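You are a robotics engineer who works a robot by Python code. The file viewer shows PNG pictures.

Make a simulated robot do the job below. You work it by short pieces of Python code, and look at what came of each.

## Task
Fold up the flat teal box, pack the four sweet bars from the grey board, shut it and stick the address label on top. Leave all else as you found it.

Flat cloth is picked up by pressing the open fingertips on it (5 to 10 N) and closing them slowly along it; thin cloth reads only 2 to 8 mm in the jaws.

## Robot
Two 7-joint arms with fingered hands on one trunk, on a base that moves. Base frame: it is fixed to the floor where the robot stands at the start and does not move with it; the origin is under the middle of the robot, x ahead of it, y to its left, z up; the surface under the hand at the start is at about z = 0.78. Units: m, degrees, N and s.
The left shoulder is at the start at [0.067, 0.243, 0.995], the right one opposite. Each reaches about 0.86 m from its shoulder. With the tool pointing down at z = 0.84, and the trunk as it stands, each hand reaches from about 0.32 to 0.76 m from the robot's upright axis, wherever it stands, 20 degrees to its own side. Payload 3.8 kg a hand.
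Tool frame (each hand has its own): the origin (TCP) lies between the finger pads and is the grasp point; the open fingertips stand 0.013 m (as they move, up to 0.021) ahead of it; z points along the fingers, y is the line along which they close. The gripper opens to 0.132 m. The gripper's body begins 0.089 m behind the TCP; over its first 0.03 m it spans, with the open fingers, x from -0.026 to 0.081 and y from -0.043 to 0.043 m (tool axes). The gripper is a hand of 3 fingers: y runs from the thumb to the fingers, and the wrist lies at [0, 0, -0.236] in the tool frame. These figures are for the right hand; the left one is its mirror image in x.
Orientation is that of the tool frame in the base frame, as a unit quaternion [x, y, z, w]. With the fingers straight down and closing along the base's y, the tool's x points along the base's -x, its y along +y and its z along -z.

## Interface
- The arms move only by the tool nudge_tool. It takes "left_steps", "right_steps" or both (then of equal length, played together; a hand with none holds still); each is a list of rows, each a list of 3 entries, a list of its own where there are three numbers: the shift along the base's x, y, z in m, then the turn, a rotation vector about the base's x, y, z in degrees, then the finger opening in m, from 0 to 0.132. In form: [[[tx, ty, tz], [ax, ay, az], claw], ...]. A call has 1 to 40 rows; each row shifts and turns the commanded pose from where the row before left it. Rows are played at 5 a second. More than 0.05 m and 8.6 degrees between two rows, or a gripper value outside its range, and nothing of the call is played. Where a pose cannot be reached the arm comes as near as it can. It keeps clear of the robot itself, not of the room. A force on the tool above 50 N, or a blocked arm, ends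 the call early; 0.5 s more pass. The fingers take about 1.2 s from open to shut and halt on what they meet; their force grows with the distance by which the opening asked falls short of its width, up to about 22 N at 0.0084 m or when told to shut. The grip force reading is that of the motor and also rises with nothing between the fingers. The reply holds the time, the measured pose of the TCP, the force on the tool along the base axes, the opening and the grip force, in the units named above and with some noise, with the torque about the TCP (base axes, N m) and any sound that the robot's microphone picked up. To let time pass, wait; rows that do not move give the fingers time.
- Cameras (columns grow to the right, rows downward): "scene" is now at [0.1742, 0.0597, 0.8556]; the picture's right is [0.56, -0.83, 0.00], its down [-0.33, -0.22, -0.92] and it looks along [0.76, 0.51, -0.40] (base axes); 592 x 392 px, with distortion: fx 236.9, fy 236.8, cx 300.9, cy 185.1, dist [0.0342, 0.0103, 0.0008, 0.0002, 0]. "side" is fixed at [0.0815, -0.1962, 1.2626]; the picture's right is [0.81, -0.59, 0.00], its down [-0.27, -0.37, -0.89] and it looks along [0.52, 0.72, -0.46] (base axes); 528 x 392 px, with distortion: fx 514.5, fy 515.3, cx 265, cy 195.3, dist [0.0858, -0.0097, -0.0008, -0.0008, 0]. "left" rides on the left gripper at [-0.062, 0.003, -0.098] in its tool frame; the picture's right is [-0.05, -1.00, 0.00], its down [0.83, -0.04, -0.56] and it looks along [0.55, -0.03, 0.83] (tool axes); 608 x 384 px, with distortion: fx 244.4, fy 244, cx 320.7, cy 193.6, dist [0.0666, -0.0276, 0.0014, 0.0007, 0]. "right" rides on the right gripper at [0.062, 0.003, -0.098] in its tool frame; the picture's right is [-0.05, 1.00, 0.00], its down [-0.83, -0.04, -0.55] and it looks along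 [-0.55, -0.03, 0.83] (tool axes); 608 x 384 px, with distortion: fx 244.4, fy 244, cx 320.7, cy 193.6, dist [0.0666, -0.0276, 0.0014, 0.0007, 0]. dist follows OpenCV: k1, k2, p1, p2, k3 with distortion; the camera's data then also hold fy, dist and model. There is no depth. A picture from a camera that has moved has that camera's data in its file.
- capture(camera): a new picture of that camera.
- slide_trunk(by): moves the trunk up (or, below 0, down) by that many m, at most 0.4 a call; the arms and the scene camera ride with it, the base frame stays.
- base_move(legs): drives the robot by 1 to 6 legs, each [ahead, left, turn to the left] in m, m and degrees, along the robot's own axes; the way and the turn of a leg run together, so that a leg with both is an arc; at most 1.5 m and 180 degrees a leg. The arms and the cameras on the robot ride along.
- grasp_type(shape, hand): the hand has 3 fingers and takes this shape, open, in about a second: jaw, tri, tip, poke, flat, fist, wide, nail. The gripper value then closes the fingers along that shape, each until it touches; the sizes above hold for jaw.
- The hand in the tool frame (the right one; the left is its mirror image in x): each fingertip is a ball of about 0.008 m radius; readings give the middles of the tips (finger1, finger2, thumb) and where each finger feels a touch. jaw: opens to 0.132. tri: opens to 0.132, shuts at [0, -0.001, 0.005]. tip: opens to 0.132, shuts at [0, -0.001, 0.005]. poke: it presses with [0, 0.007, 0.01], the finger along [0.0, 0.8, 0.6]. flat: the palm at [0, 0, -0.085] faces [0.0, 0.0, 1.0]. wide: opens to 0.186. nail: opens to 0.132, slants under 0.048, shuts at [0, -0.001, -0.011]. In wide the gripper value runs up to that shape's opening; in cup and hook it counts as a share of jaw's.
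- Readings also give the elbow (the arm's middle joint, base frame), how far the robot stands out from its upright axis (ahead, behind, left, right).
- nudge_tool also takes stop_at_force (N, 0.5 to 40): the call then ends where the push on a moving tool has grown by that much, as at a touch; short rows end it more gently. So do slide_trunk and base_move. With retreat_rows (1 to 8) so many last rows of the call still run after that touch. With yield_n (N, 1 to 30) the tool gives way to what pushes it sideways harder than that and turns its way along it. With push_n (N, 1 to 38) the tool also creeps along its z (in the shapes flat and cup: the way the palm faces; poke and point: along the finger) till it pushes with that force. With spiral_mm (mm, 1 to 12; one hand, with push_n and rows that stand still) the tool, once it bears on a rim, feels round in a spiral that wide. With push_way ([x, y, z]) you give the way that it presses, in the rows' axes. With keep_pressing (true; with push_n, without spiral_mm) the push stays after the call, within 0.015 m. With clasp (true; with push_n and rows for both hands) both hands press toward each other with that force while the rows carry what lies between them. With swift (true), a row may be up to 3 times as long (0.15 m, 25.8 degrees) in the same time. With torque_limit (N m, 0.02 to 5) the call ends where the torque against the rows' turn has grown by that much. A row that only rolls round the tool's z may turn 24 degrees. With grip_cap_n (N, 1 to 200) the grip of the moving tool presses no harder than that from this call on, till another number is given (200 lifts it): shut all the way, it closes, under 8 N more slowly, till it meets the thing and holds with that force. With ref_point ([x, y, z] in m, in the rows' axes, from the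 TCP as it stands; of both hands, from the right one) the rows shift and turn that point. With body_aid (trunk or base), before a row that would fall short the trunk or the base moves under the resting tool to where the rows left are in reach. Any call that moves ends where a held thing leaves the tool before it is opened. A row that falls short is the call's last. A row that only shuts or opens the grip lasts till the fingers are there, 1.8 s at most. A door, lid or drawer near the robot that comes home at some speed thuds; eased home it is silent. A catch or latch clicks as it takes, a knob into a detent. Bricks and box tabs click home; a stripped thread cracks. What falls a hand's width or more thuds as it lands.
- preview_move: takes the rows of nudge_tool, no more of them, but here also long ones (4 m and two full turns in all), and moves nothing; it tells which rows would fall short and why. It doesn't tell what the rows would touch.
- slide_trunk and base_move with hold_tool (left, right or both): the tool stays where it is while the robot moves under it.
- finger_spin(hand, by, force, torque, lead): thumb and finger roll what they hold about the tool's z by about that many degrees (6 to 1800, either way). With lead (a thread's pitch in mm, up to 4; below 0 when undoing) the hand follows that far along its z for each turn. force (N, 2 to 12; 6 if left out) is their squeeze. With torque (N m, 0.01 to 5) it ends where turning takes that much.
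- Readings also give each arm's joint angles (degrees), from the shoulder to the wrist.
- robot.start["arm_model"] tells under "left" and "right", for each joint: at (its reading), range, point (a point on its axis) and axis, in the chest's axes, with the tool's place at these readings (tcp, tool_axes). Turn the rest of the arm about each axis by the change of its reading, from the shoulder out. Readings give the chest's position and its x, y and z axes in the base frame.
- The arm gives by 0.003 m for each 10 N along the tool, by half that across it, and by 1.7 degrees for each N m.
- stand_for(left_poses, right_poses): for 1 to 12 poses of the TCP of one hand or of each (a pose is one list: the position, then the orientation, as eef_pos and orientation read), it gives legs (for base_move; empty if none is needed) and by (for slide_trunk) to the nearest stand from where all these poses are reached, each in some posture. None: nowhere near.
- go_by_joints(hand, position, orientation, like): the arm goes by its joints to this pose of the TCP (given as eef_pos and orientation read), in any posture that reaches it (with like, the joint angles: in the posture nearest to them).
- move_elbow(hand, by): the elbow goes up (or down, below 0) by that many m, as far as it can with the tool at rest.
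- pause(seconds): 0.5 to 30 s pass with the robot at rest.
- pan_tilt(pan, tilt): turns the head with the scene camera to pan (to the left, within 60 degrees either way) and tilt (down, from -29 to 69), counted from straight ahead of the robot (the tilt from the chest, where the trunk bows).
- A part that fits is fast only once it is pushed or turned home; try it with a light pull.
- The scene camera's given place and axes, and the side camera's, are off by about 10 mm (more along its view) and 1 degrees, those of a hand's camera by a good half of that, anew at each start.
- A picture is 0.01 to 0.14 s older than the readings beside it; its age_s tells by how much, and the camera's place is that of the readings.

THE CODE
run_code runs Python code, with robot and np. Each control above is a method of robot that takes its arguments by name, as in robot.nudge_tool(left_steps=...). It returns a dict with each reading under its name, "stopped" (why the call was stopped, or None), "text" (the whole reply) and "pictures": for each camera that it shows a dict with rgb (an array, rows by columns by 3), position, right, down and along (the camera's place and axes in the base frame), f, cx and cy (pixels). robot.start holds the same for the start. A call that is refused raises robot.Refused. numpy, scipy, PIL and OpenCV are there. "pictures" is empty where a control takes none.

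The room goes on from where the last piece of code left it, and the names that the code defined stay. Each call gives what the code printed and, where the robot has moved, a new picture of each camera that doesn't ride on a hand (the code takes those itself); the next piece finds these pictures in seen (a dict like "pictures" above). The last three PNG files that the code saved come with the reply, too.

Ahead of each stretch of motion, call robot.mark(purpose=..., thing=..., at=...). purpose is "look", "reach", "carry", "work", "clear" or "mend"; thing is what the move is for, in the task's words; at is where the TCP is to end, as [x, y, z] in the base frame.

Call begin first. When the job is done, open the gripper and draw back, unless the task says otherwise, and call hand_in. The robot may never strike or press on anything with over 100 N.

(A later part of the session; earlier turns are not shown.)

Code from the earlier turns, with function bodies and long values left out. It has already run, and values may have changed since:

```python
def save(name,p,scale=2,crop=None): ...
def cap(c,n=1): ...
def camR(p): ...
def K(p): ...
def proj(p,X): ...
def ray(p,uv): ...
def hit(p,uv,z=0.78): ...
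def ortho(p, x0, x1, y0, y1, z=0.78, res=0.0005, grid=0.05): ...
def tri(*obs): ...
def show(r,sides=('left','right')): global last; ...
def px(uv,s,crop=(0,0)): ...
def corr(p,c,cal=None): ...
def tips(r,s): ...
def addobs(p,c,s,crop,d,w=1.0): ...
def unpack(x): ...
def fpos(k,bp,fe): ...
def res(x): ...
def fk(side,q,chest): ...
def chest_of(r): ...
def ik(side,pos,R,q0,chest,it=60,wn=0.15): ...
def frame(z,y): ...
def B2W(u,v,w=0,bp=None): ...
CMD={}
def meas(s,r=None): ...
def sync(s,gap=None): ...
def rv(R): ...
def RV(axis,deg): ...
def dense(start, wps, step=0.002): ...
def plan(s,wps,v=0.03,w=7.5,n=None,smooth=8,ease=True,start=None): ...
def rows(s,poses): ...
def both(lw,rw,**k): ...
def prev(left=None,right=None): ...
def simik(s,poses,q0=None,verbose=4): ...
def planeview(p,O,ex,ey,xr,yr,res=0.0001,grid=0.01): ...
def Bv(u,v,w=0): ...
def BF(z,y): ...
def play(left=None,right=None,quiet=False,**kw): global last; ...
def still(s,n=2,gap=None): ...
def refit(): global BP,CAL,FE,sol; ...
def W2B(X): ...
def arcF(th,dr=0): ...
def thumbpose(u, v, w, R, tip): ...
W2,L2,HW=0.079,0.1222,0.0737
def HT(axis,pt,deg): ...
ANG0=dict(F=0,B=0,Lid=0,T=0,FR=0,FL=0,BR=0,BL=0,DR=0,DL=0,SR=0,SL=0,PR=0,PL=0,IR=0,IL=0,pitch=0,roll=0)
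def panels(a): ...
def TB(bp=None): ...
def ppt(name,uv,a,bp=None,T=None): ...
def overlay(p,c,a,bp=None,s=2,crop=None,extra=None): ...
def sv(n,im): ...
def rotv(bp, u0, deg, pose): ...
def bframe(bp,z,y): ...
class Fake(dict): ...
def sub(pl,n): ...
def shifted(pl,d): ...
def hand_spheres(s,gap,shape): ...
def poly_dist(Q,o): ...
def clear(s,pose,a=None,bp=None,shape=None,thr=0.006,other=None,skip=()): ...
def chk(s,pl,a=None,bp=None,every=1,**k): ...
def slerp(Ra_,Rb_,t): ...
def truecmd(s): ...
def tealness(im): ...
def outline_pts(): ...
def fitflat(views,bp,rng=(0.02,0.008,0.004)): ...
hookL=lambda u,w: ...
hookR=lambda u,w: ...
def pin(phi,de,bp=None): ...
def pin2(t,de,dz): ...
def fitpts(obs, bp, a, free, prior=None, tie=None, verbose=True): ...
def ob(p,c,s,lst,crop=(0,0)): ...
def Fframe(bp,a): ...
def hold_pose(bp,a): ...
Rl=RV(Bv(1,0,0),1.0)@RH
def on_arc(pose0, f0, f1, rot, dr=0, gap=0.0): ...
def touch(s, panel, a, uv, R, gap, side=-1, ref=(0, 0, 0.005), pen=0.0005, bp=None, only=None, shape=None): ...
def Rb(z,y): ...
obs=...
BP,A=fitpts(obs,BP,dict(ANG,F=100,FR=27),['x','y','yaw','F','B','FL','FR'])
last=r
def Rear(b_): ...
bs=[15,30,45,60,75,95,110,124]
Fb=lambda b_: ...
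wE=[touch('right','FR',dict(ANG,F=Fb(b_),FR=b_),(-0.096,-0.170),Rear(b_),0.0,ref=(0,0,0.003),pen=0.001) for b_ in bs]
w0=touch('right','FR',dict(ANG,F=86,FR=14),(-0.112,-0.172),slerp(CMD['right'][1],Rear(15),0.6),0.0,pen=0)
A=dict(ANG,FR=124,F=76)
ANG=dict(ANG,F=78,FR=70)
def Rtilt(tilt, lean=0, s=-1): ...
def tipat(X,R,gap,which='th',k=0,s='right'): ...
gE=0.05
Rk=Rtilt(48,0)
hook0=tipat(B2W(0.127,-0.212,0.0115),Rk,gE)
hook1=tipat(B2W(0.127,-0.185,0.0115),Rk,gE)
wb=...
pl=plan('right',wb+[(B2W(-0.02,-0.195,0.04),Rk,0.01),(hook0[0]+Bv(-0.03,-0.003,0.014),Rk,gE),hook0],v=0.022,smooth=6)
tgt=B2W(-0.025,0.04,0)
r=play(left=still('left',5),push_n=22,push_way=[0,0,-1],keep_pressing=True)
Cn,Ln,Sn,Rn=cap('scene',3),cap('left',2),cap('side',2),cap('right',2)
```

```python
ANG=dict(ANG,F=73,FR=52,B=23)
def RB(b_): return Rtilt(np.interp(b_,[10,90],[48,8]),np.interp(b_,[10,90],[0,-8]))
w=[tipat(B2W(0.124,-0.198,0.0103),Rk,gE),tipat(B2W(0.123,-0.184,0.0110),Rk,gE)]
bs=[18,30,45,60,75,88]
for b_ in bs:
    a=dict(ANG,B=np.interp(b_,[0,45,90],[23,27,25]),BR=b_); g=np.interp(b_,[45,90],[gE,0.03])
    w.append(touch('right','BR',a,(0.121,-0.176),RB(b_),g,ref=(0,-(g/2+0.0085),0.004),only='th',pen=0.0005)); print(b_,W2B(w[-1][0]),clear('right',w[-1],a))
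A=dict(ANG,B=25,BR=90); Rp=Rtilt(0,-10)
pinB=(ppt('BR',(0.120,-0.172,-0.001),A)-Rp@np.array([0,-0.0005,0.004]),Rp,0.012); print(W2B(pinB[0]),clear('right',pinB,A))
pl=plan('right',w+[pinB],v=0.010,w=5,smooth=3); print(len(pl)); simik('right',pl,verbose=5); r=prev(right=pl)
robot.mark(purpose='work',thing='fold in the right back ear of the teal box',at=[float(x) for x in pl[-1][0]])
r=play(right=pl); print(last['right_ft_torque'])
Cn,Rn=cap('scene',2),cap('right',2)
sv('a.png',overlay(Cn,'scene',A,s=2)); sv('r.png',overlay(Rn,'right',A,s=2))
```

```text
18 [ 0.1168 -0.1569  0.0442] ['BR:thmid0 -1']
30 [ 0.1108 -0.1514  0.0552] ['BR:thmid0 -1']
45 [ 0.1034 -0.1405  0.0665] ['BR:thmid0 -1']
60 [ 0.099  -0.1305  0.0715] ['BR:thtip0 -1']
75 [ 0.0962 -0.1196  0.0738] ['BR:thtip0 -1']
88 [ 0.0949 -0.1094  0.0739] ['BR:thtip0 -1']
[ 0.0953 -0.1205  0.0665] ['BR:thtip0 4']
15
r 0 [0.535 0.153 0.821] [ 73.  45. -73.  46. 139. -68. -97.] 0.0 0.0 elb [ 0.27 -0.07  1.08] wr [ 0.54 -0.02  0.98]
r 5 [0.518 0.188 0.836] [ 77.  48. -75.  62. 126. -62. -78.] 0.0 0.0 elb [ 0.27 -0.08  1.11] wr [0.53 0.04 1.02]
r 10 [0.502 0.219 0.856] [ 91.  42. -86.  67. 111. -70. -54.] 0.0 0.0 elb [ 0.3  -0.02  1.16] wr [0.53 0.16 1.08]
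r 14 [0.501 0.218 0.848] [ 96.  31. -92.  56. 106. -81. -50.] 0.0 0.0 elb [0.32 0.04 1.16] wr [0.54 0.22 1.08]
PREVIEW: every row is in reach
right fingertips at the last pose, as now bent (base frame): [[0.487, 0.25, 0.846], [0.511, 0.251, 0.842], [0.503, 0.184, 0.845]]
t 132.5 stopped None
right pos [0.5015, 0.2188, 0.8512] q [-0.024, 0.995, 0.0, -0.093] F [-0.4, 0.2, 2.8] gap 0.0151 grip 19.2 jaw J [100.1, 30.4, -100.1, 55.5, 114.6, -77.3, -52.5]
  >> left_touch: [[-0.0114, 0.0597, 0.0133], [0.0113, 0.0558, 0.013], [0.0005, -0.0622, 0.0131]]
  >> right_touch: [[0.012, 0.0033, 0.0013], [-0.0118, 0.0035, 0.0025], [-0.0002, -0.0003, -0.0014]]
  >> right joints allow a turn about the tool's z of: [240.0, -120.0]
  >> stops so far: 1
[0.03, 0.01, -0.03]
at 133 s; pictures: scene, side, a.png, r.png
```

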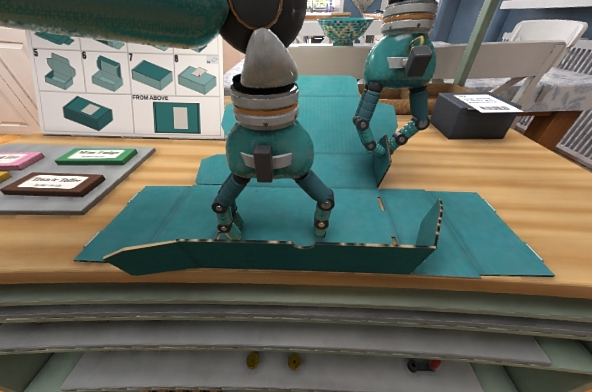

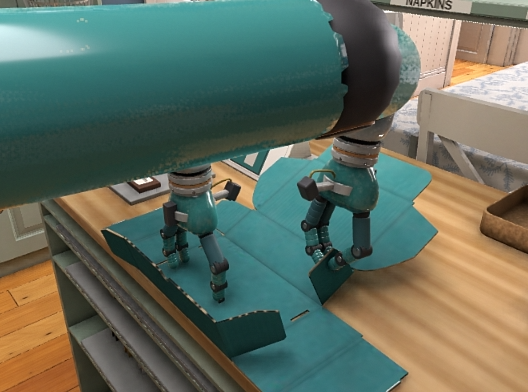

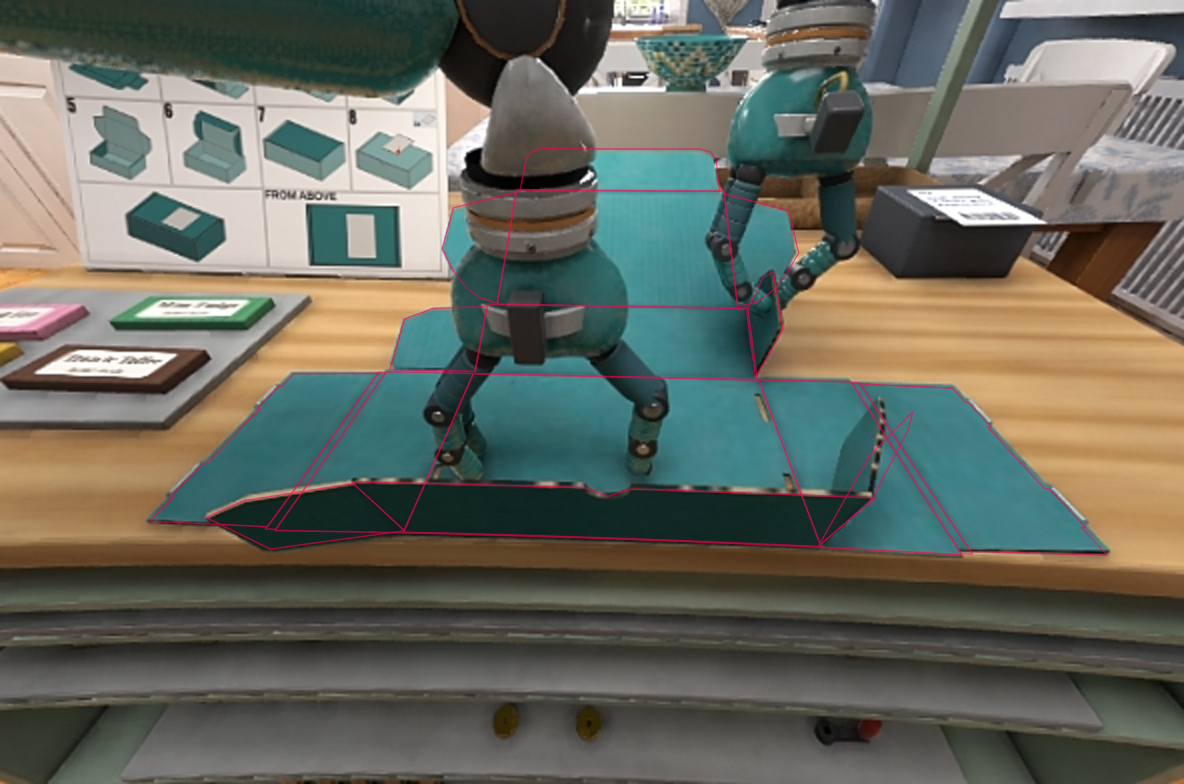

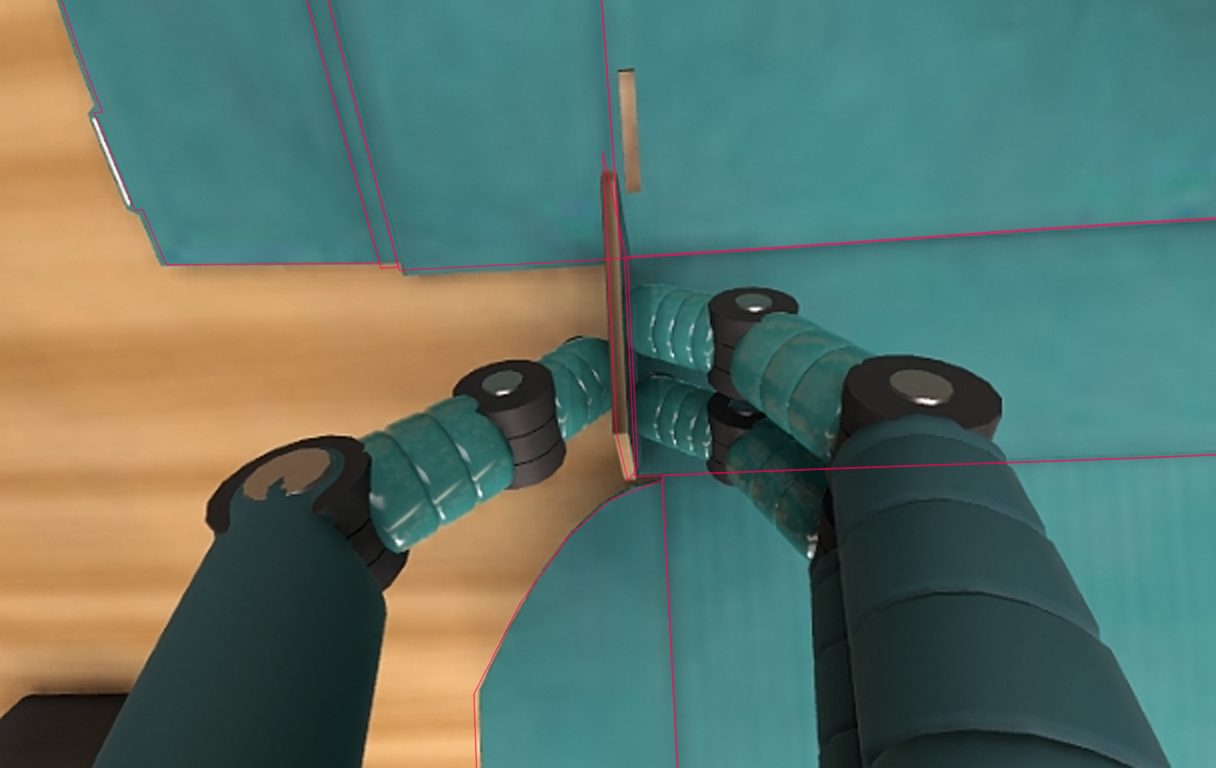

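```python
print(last['right_fingertips']); pm,Rm_=meas('right')
A=dict(ANG,B=25,BR=90,FR=64); M=TB()@panels(A)[0]['BR']; Mi=np.linalg.inv(M)
ce=tips(last,'right'); cen=(ce[0]+ce[1])/4+ce[2]/2; ce_p=Mi[:3,:3]@cen+Mi[:3,3]; off=Rm_.T@(cen-pm); print(ce_p,off)
def earpose(B_,beta,lean,dz=0,bp=None):
    Rr_=RV((0,0,1),-(beta-90)+(0 if bp is None else np.degrees(bp[3]-BP[3])))@Rtilt(0,lean)
    return (ppt('BR',(ce_p[0],ce_p[1],-0.001),dict(ANG,B=B_,BR=beta),bp)-Rr_@np.array([off[0],0.0005,off[2]])+[0,0,dz],Rr_,0.0)
w=[earpose(B_,90,np.interp(B_,[25,90],[-10,14])) for B_ in np.arange(30,91,5)]
for B_,w_ in zip(np.arange(30,91,5)[::3],w[::3]): a=dict(ANG,B=B_,BR=90,FR=64); print(B_,W2B(w_[0]),clear('right',w_,a,other=CMD['left'],skip=('BR',),thr=0.012),clear('left',CMD['left'],a,skip=('bot','table'),thr=0.02))
pl=plan('right',w,v=0.007,w=4,smooth=0); r=prev(right=pl)
robot.mark(purpose='work',thing='fold up the back wall of the teal box',at=[float(x) for x in pl[-1][0]])
r=play(right=pl); print(last['right_ft_torque'],last['right_fingertips'])
ANG=dict(ANG,B=90,BR=90,FR=64)
Cn,Rn,Sn=cap('scene',2),cap('right',2),cap('side',2)
sv('a.png',overlay(Cn,'scene',ANG,s=2)); sv('r.png',overlay(Rn,'right',ANG,s=2)); sv('b.png',overlay(Sn,'side',ANG,s=2))
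```

```text
[[0.0119, 0.0083, 0.0022], [-0.0117, 0.0085, 0.0021], [0.0, -0.007, -0.0009]]
[ 0.1238 -0.1769  0.0005] [0.     0.0007 0.0006]
30 [ 0.09   -0.1215  0.0704] [] ['SL:f1tip 19']
45 [ 0.0713 -0.1215  0.0708] [] ['SL:f1tip 19']
60 [ 0.053  -0.1215  0.0664] [] ['SL:f1tip 19']
75 [ 0.0366 -0.1215  0.0574] [] ['SL:f1tip 19']
90 [ 0.023  -0.1215  0.0445] [] ['Lid:cam 18', 'SL:f1tip 19']
PREVIEW: every row is in reach
right fingertips at the last pose, as now bent (base frame): [[0.418, 0.222, 0.823], [0.441, 0.223, 0.828], [0.43, 0.206, 0.828]]
t 135.6 stopped None
right pos [0.4309, 0.2144, 0.8299] q [-0.027, 0.993, 0.006, 0.117] F [4.6, 0.6, 3.2] gap 0.0108 grip 22.0 jaw J [108.8, 44.5, -114.6, 105.6, 77.4, -48.9, -3.7]
  >> left_touch: [[-0.0107, 0.0588, 0.0144], [0.0113, 0.056, 0.0142], [0.0006, -0.062, 0.013]]
  >> right_touch: [[0.0122, 0.003, 0.0022], [-0.0109, 0.0032, 0.0024], [0.0006, -0.0002, -0.0006]]
  >> right joints allow a turn about the tool's z of: [180.0, -170.0]
  >> stops so far: 1
[0.02, -0.18, 0.04] [[0.0121, 0.0077, 0.0035], [-0.0117, 0.0076, 0.0019], [-0.0006, -0.0048, 0.0]]
at 136 s; pictures: scene, side, a.png, r.png, b.png
```

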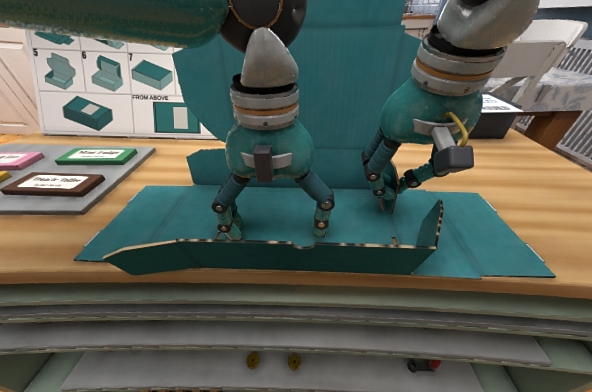

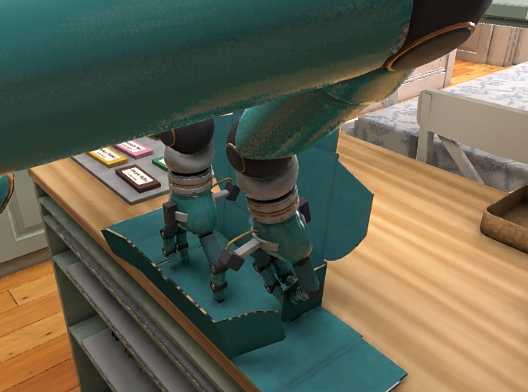

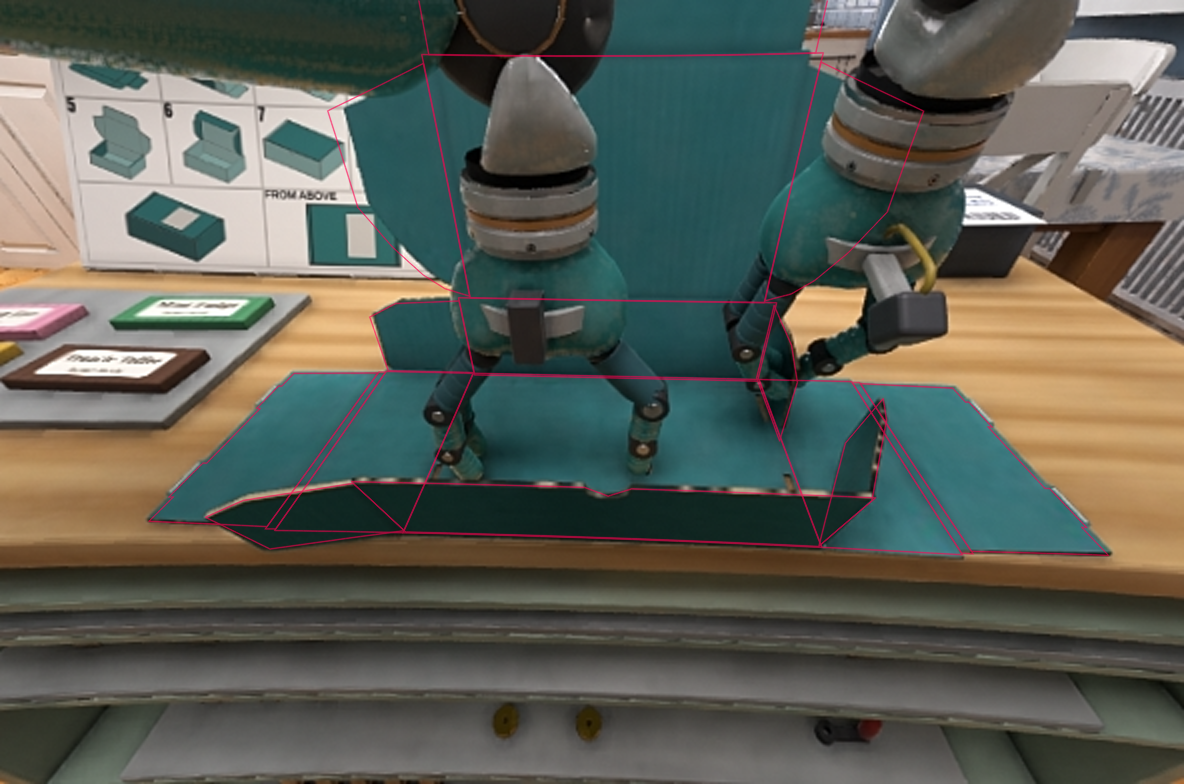

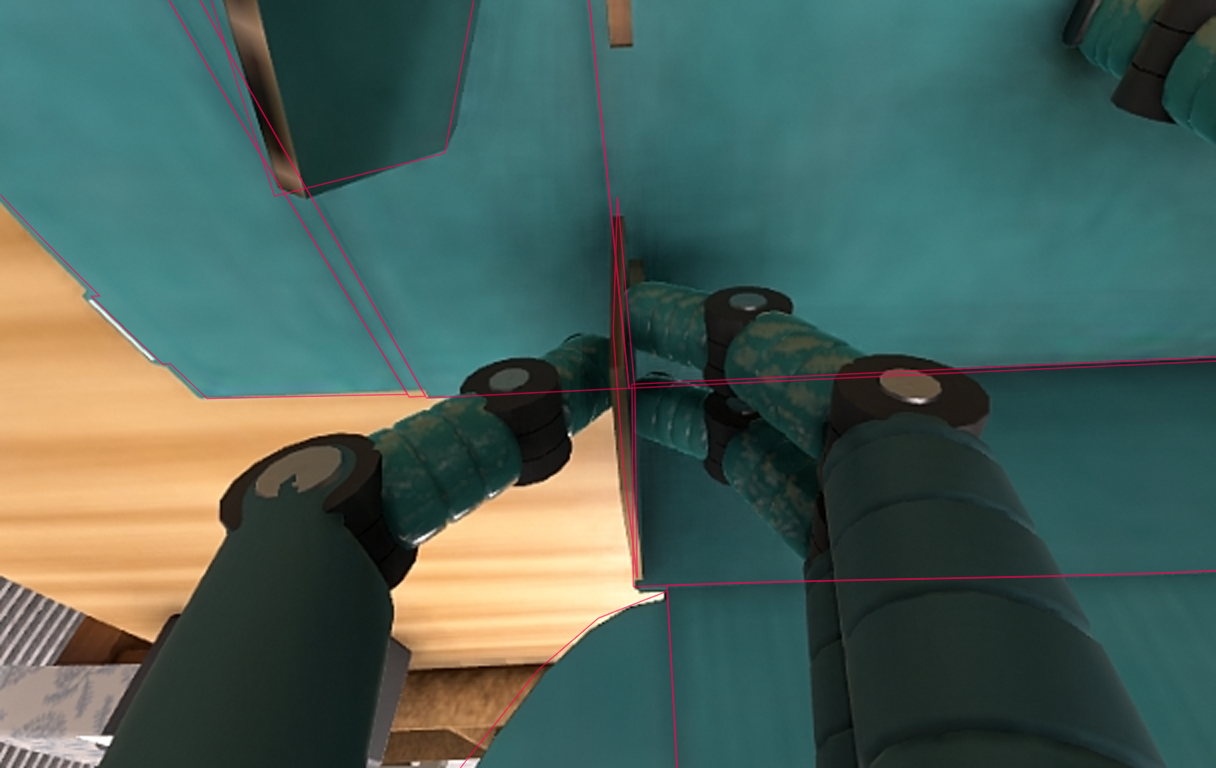

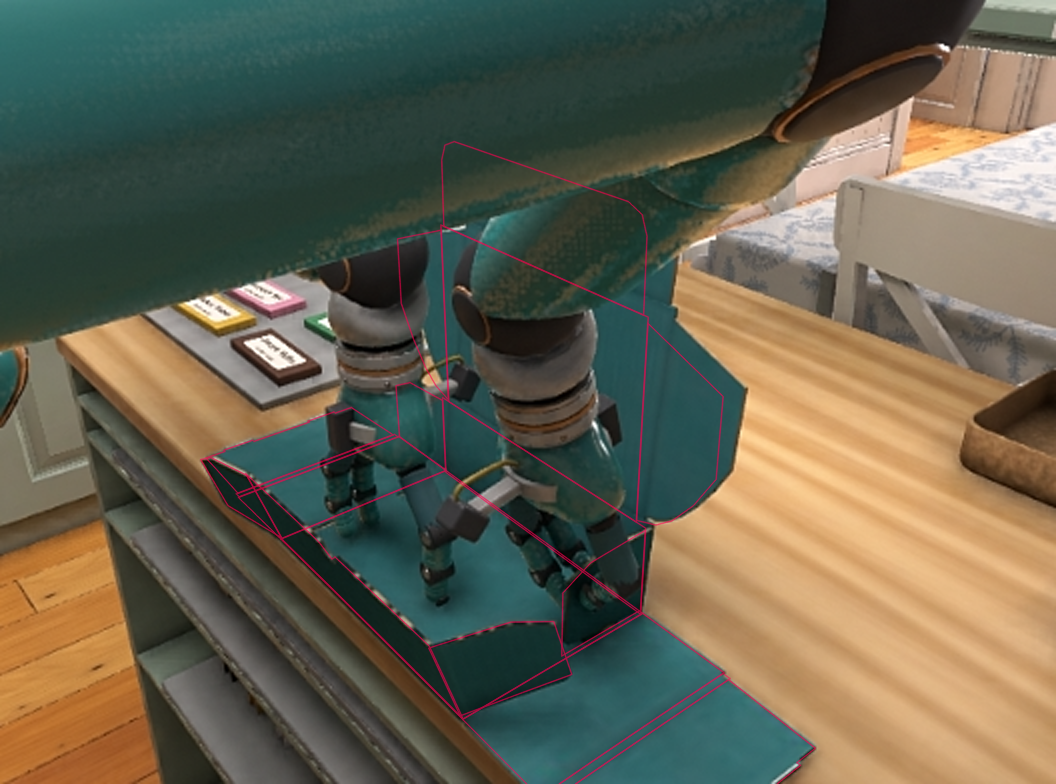

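```python
import inspect
SP0,SP1=0.1965,0.2008
_old_panels=panels
def panels(a):
    T,O=_old_panels(a); a={**ANG0,**a}; h=-0.0005
    for S,s in (('L',1),('R',-1)):
        T['S'+S]=T['bot']@HT((s,0,0),(0,s*L2,h),a['S'+S]); O['S'+S]=[(-W2,s*L2),(W2,s*L2),(W2,s*SP0),(-W2,s*SP0)]
        T['P'+S]=T['S'+S]@HT((s,0,0),(0,s*SP0,h),a['P'+S]); O['P'+S]=[(-.077,s*SP0),(.077,s*SP0),(.077,s*SP1),(-.077,s*SP1)]
        T['I'+S]=T['P'+S]@HT((s,0,0),(0,s*SP1,h),a['I'+S]); O['I'+S]=[(u,s*(SP1 if v<0.21 else v)) for u,v in [(x,abs(y)) for x,y in O['I'+S]]]
    return T,O
ANG=dict(ANG,B=86,Lid=-2)
sync('left'); Rl=RV(Bv(1,0,0),0.8)@BF((0,0,-1),(0,1,0)); CMD['left'][1]=Rl; CMD['left'][0]=truecmd('left'); print(CMD['left'][0],W2B(tips(last,'left')))
pl0=CMD['left'][0].copy(); up=np.array([0,0,0.800-pl0[2]]); pr0=CMD['right'][0].copy()
a1=plan('left',[(pl0+up+Bv(-0.004,0,0),None,None),(pl0+up+Bv(-0.036,0,0),None,None)],v=0.012,smooth=2)
b1=plan('right',[(pr0+[0,0,-0.003],None,None)],n=len(a1))
a2=plan('left',[(a1[-1][0]+Bv(-0.038,0,0),None,None)],v=0.008,start=a1[-1]); b2=plan('right',[(b1[-1][0]+Bv(-0.0365,0,0),None,None)],n=len(a2),start=b1[-1])
r=prev(left=a1+a2,right=b1+b2)
robot.mark(purpose='carry',thing='teal box, side flaps over the counter edge',at=[float(x) for x in b2[-1][0]])
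r=play(left=a1+a2,right=b1+b2); print(last['right_ft_torque'],W2B(tips(last,'left')))
BP=BP+np.r_[Bv(-0.038,0,0),0]
Cn,Rn,Sn=cap('scene',2),cap('right',2),cap('side',2)
sv('a.png',overlay(Cn,'scene',ANG,s=2)); sv('r.png',overlay(Rn,'right',ANG,s=2)); sv('b.png',overlay(Sn,'side',ANG,s=2))
```

```text
[0.3724 0.3729 0.7861] [[-0.0117  0.0937  0.0114]
 [-0.0352  0.0899  0.0102]
 [-0.0244 -0.0191  0.0109]]
PREVIEW: every row is in reach
left fingertips at the last pose, as now bent (base frame): [[0.308, 0.426, 0.795], [0.284, 0.421, 0.796], [0.301, 0.313, 0.795]]
right fingertips at the last pose, as now bent (base frame): [[0.382, 0.219, 0.819], [0.405, 0.22, 0.825], [0.393, 0.206, 0.824]]
t 136.8 stopped stopped in row 4 (left hand): the held thing left the tool; the commanded pose is now the measured one
left pos [0.3628, 0.3712, 0.8011] q [-0.023, 1.0, 0.006, 0.0] F [-1.0, 0.6, 0.2] gap 0.0887 grip 0.2 wide J [75.2, 37.4, -72.7, 102.6, -109.7, 86.1, -7.7]
right pos [0.4314, 0.2131, 0.8332] q [-0.026, 0.992, 0.007, 0.119] F [1.1, 0.4, 4.9] gap 0.0094 grip 22.5 jaw J [109.1, 45.0, -114.5, 106.4, 76.9, -49.0, -3.1]
  >> right_touch: [[0.0123, 0.0025, 0.0042], [-0.012, 0.0032, 0.0035], [-0.0007, 0.0002, 0.0008]]
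  >> left joints allow a turn about the tool's z of: [170.0, -200.0]
  >> right joints allow a turn about the tool's z of: [180.0, -170.0]
  >> stops so far: 1
  >> stopped in row 4 (left hand): the held thing left the tool; the commanded pose is now the measured one
[0.02, -0.04, -0.06] [[-0.0221  0.0925  0.0147]
 [-0.046   0.0915  0.0141]
 [-0.0356 -0.0154  0.0144]]
at 137 s; pictures: scene, side, a.png, r.png, b.png
```

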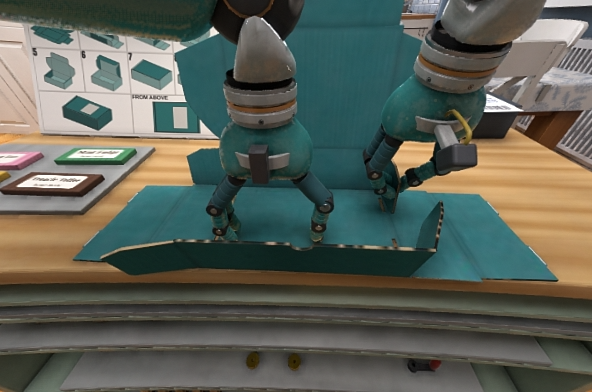

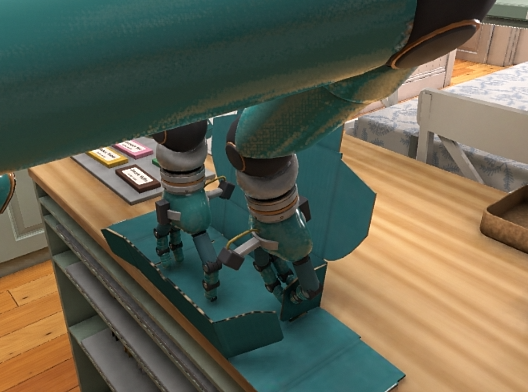

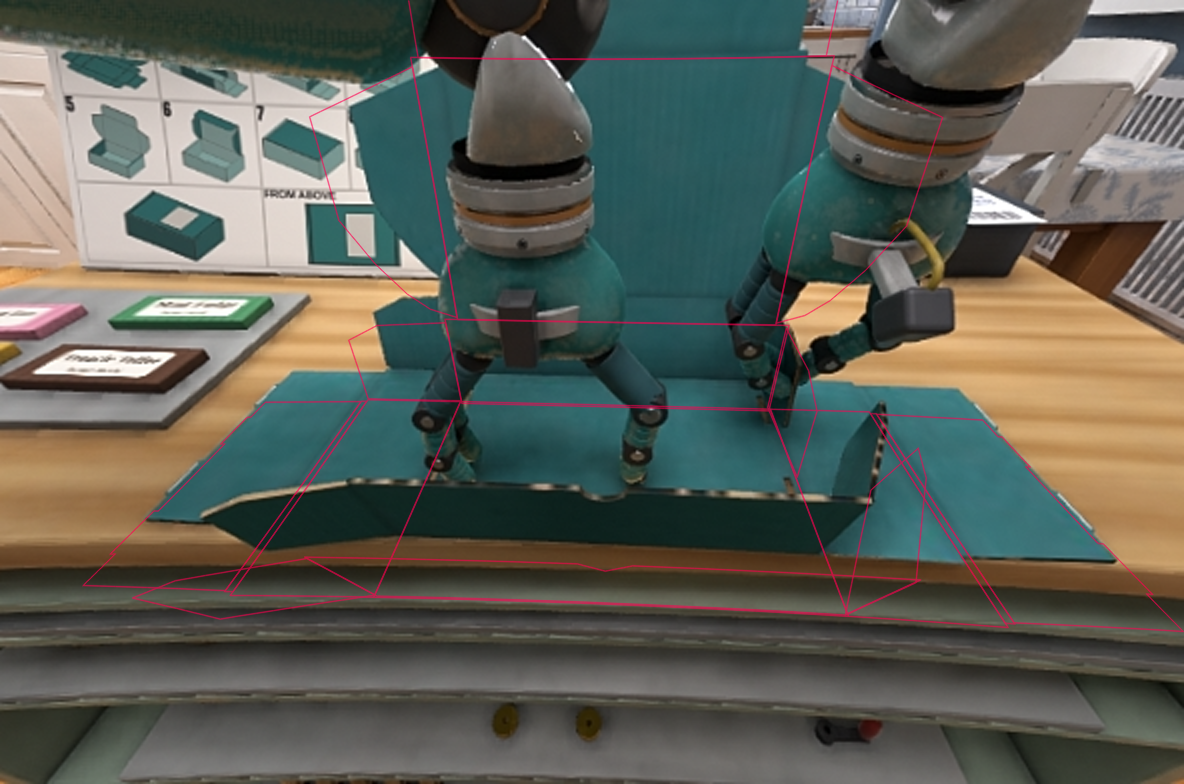

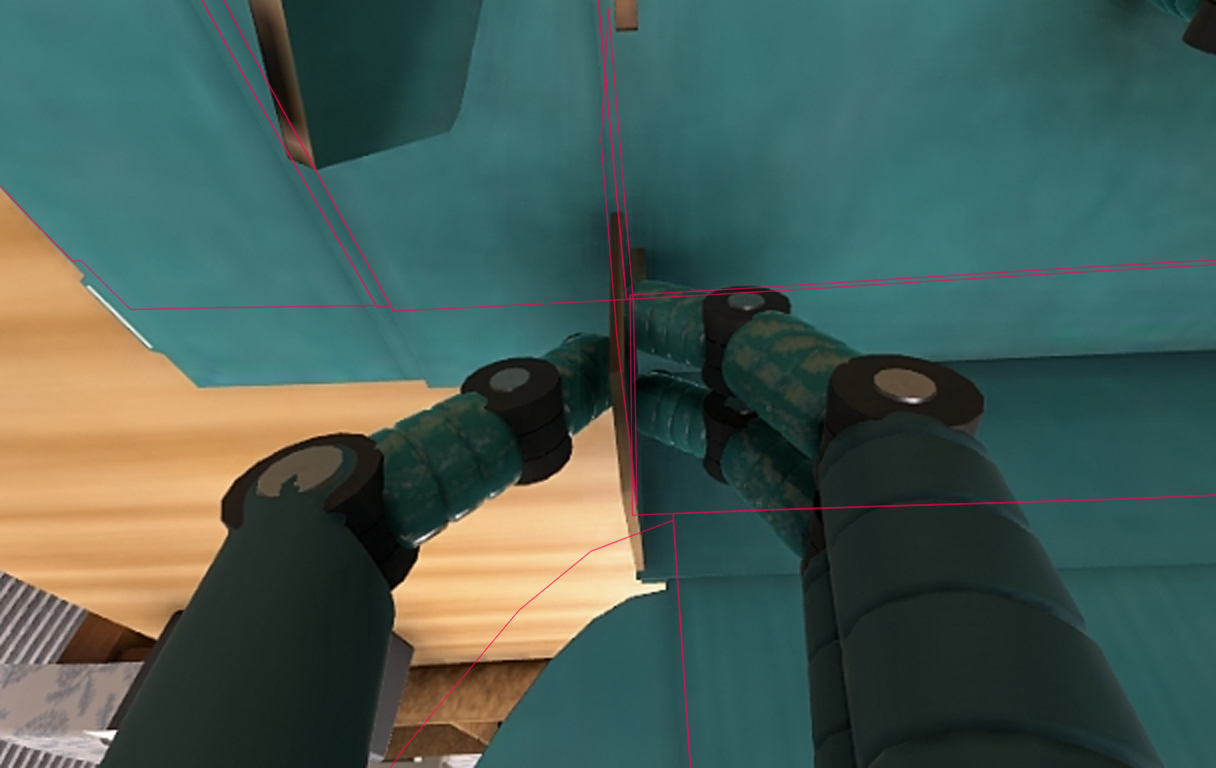

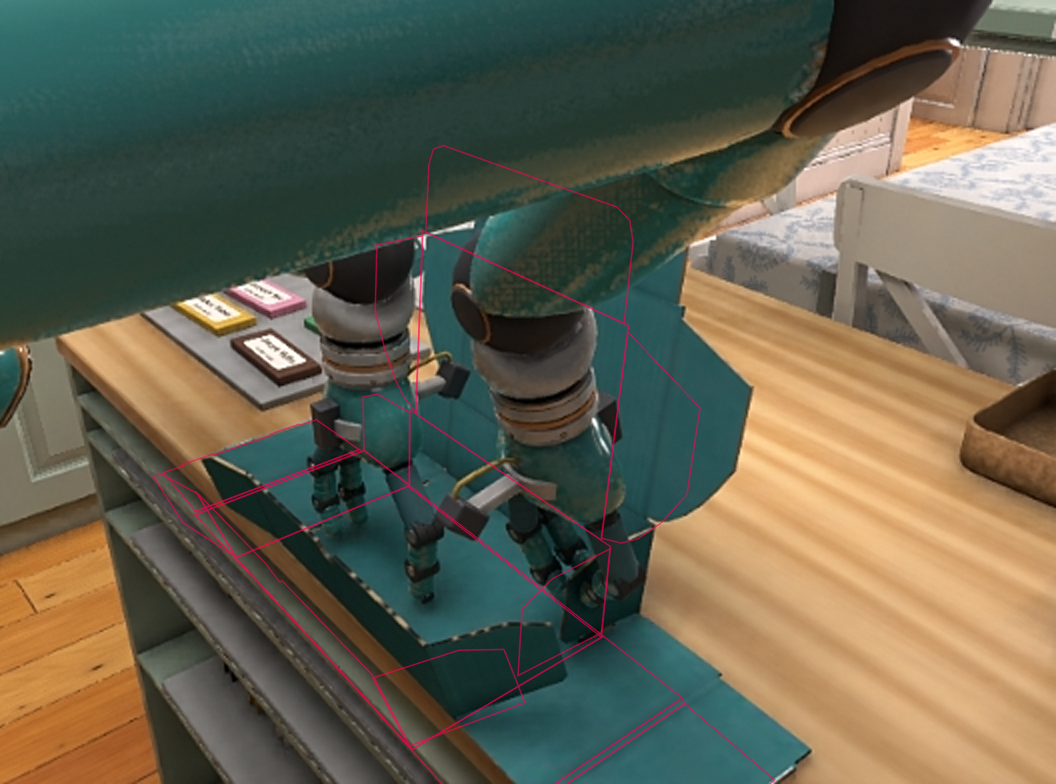

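```python
names=['cap','save','sv','px','proj','ray','hit','tri','ortho','planeview','corr','overlay','fitpts','ob','fitflat','panels','ppt','B2W','W2B','Bv','BF','frame','RV','slerp','rv','Rtilt','tipat','earpose','touch','hand_spheres','clear','chk','meas','sync','truecmd','tips','plan','both','still','play','prev','simik','ik','fk','show','Rear']
BP=np.array([0.3985,0.3335,0.782,np.radians(2.6)])
ps=cap('scene',3); pd=cap('side',3); pl_=cap('left',3); pr=cap('right',3)
sv('a.png',overlay(ps,'scene',ANG,s=2))
sv('b.png',overlay(pd,'side',ANG,s=2))
sv('c.png',np.vstack([overlay(pl_,'left',ANG,s=2),overlay(pr,'right',ANG,s=2)]))
print(truecmd('left'),truecmd('right'))
```

```text
[0.3624 0.3725 0.8003] [0.4301 0.2138 0.8296]
at 137 s; pictures: scene, side, a.png, b.png, c.png
```

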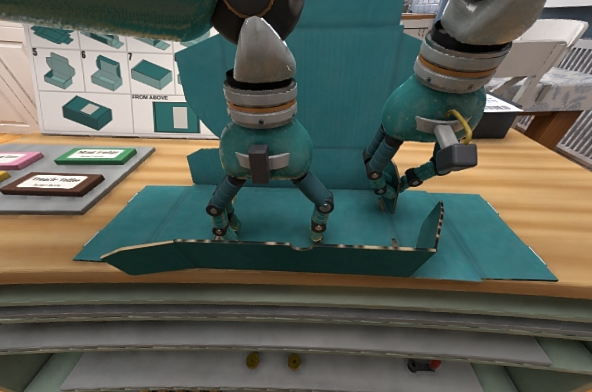

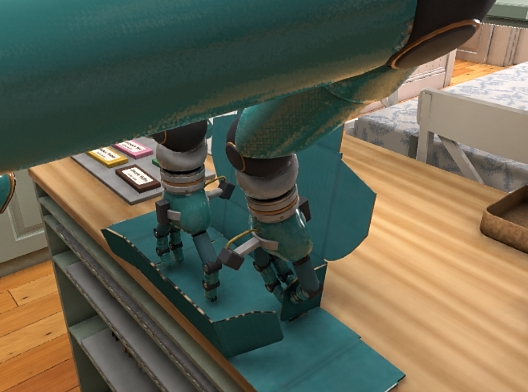

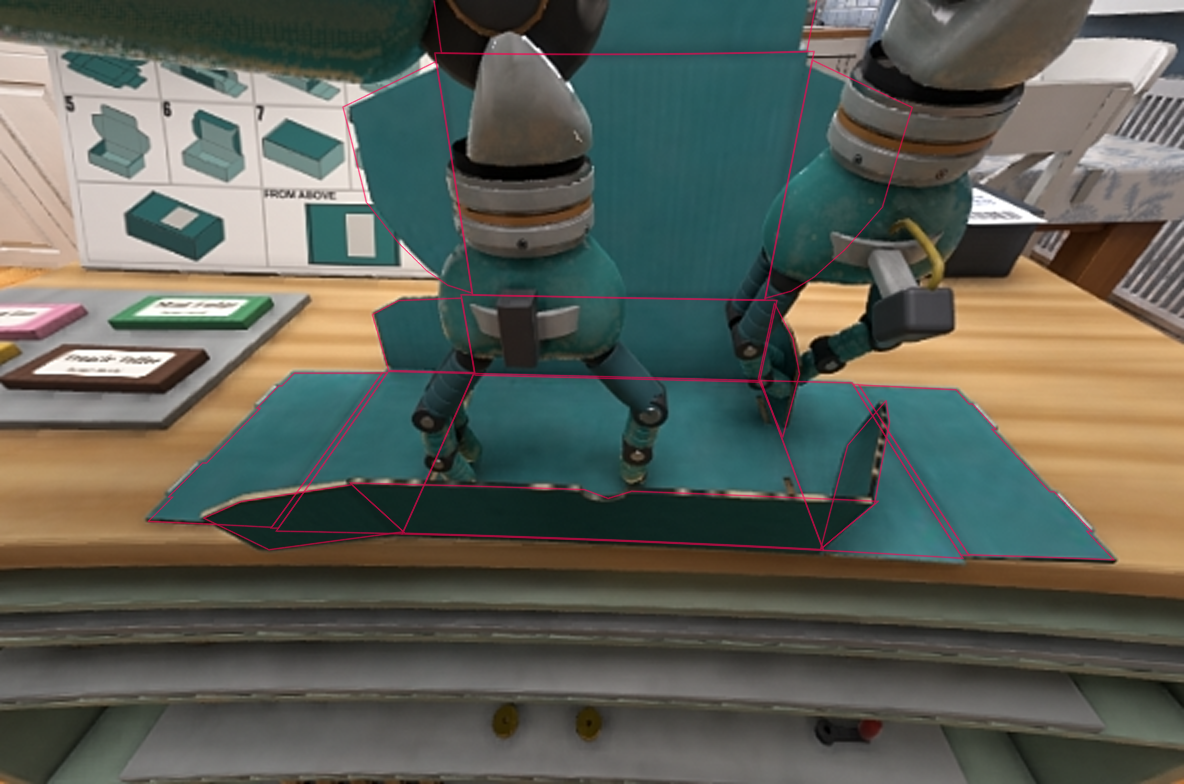

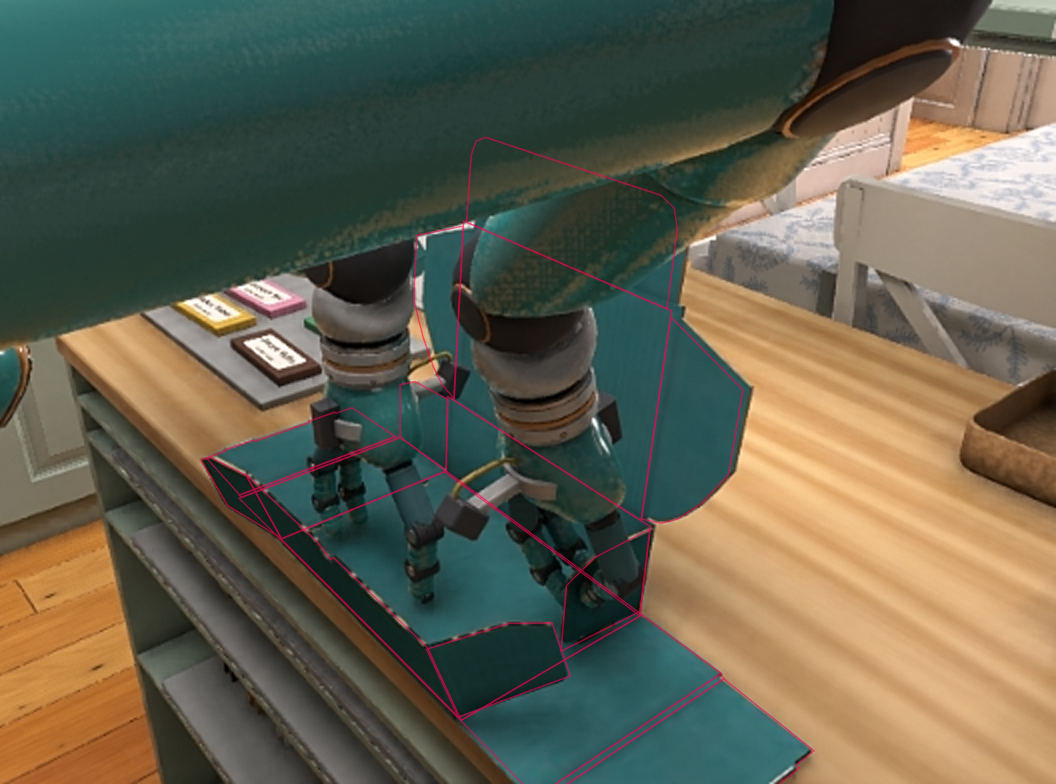

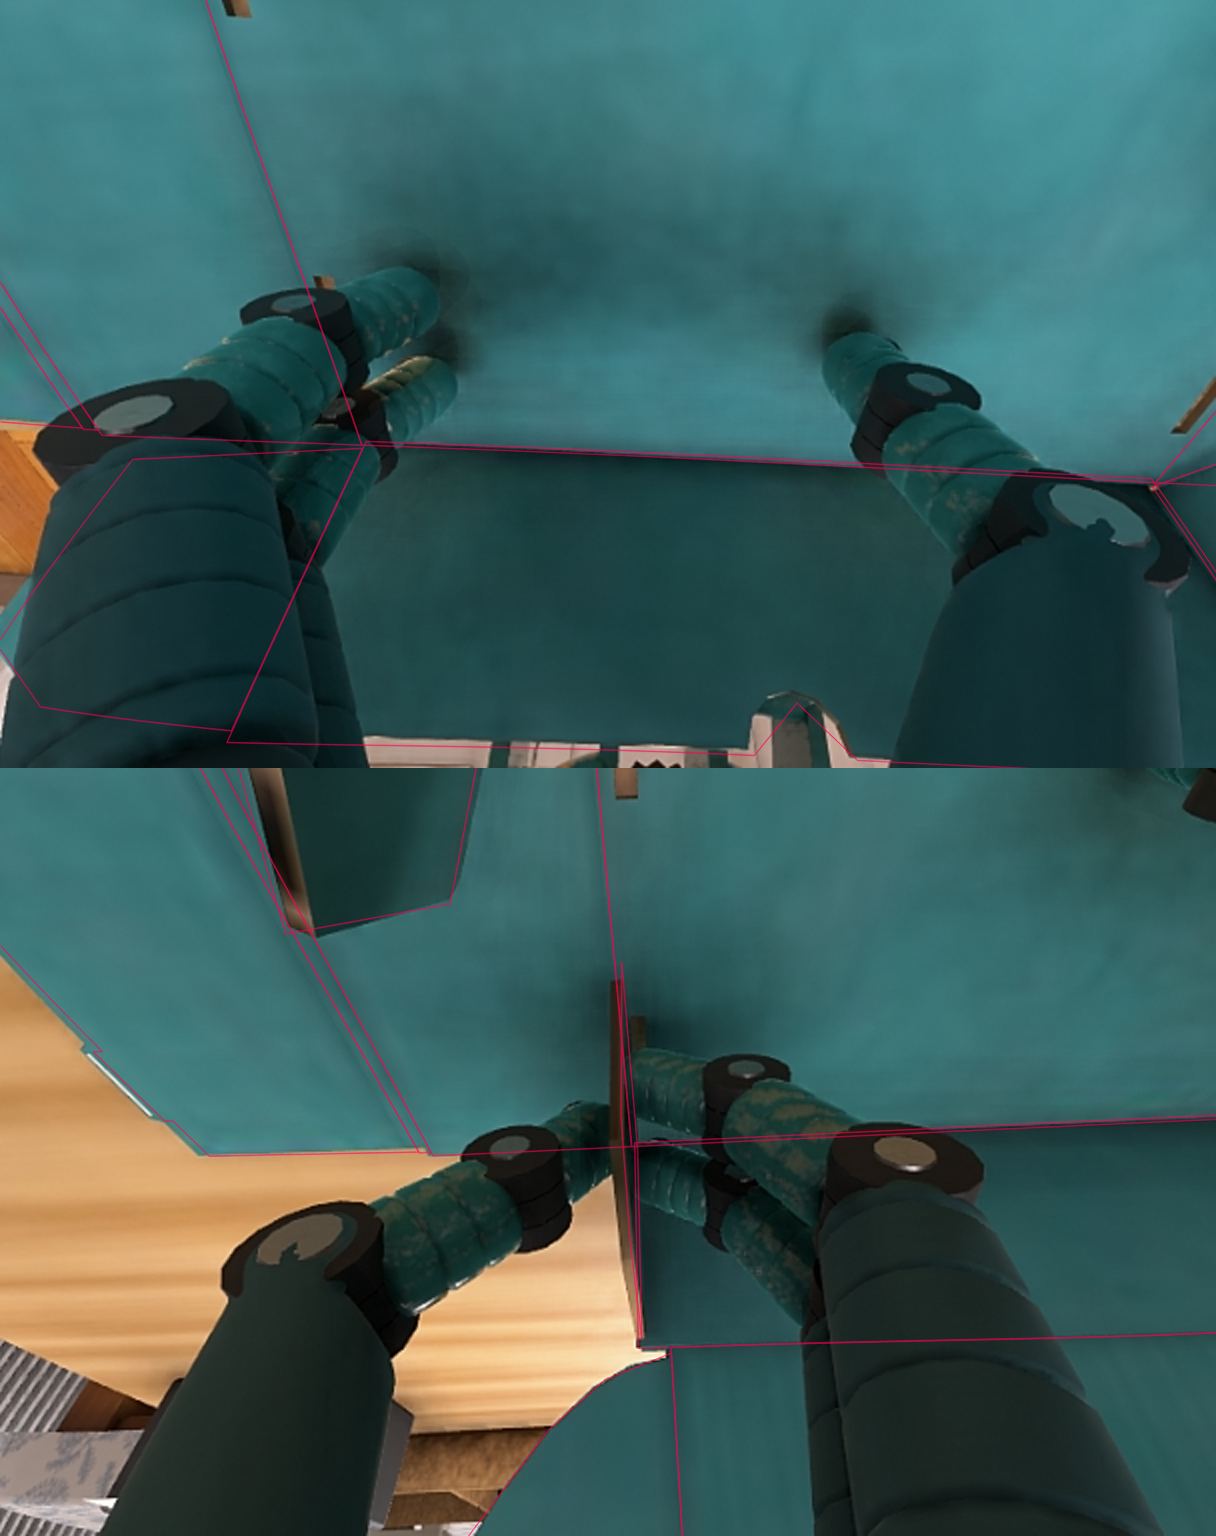

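```python
CMD['right'][0]=np.array([0.4305,0.2138,0.8318]); CMD['left'][0]=np.array([0.3624,0.3722,0.8008])
print(W2B(tips(last,'left')))
u_near=W2B(tips(last,'left'))[:,0].min(); free=u_near+0.0735; D=0.036
pL0,RL0,gL=CMD['left']; pR0,RR0,_=CMD['right']
n=7; sp=np.array([0.6,1,1,1,1,1,0.5]); s_=np.cumsum(sp)/sp.sum()*(free+D)
Lp=[[pL0+Bv(-s,0,-0.001*min(1,s/0.02)),RL0,gL] for s in s_]
Rp=[[pR0+Bv(-max(0,s-free),0,0.0025*min(1,s/0.02)),RR0,0.0] for s in s_]
robot.mark(purpose='work',thing='teal box',at=[float(x) for x in Lp[-1][0]])
r=play(Lp,Rp)
if not r['stopped']: BP[:3]+=Bv(-D,0,0)
ps=cap('scene',3); pd=cap('side',3); pl_=cap('left',3); pr=cap('right',3)
sv('a.png',overlay(ps,'scene',ANG,s=2))
sv('b.png',overlay(pd,'side',ANG,s=2))
sv('c.png',np.vstack([overlay(pl_,'left',ANG,s=2),overlay(pr,'right',ANG,s=2)]))
```

```text
[[-0.0216  0.0928  0.0147]
 [-0.0455  0.0917  0.0141]
 [-0.0346 -0.0151  0.0144]]
t 138.7 stopped None
left pos [0.2984, 0.3693, 0.7998] q [-0.023, 1.0, 0.006, 0.0] F [0.4, 0.3, 0.5] gap 0.0891 grip 0.1 wide J [72.6, 38.2, -74.5, 115.1, -113.1, 88.4, 3.3]
right pos [0.395, 0.213, 0.8339] q [-0.027, 0.993, 0.007, 0.118] F [1.1, -0.2, 4.4] gap 0.0093 grip 22.2 jaw J [109.3, 46.6, -114.5, 114.3, 71.6, -50.8, 4.6]
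  >> left_touch: [-, [0.0171, 0.053, 0.007], -]
  >> right_touch: [[0.0099, 0.0023, 0.0029], [-0.0123, 0.0023, 0.0036], [-0.0004, -0.0003, -0.0002]]
  >> left joints allow a turn about the tool's z of: [180.0, -180.0]
  >> right joints allow a turn about the tool's z of: [180.0, -190.0]
  >> stops so far: 1
at 139 s; pictures: scene, side, a.png, b.png, c.png
```

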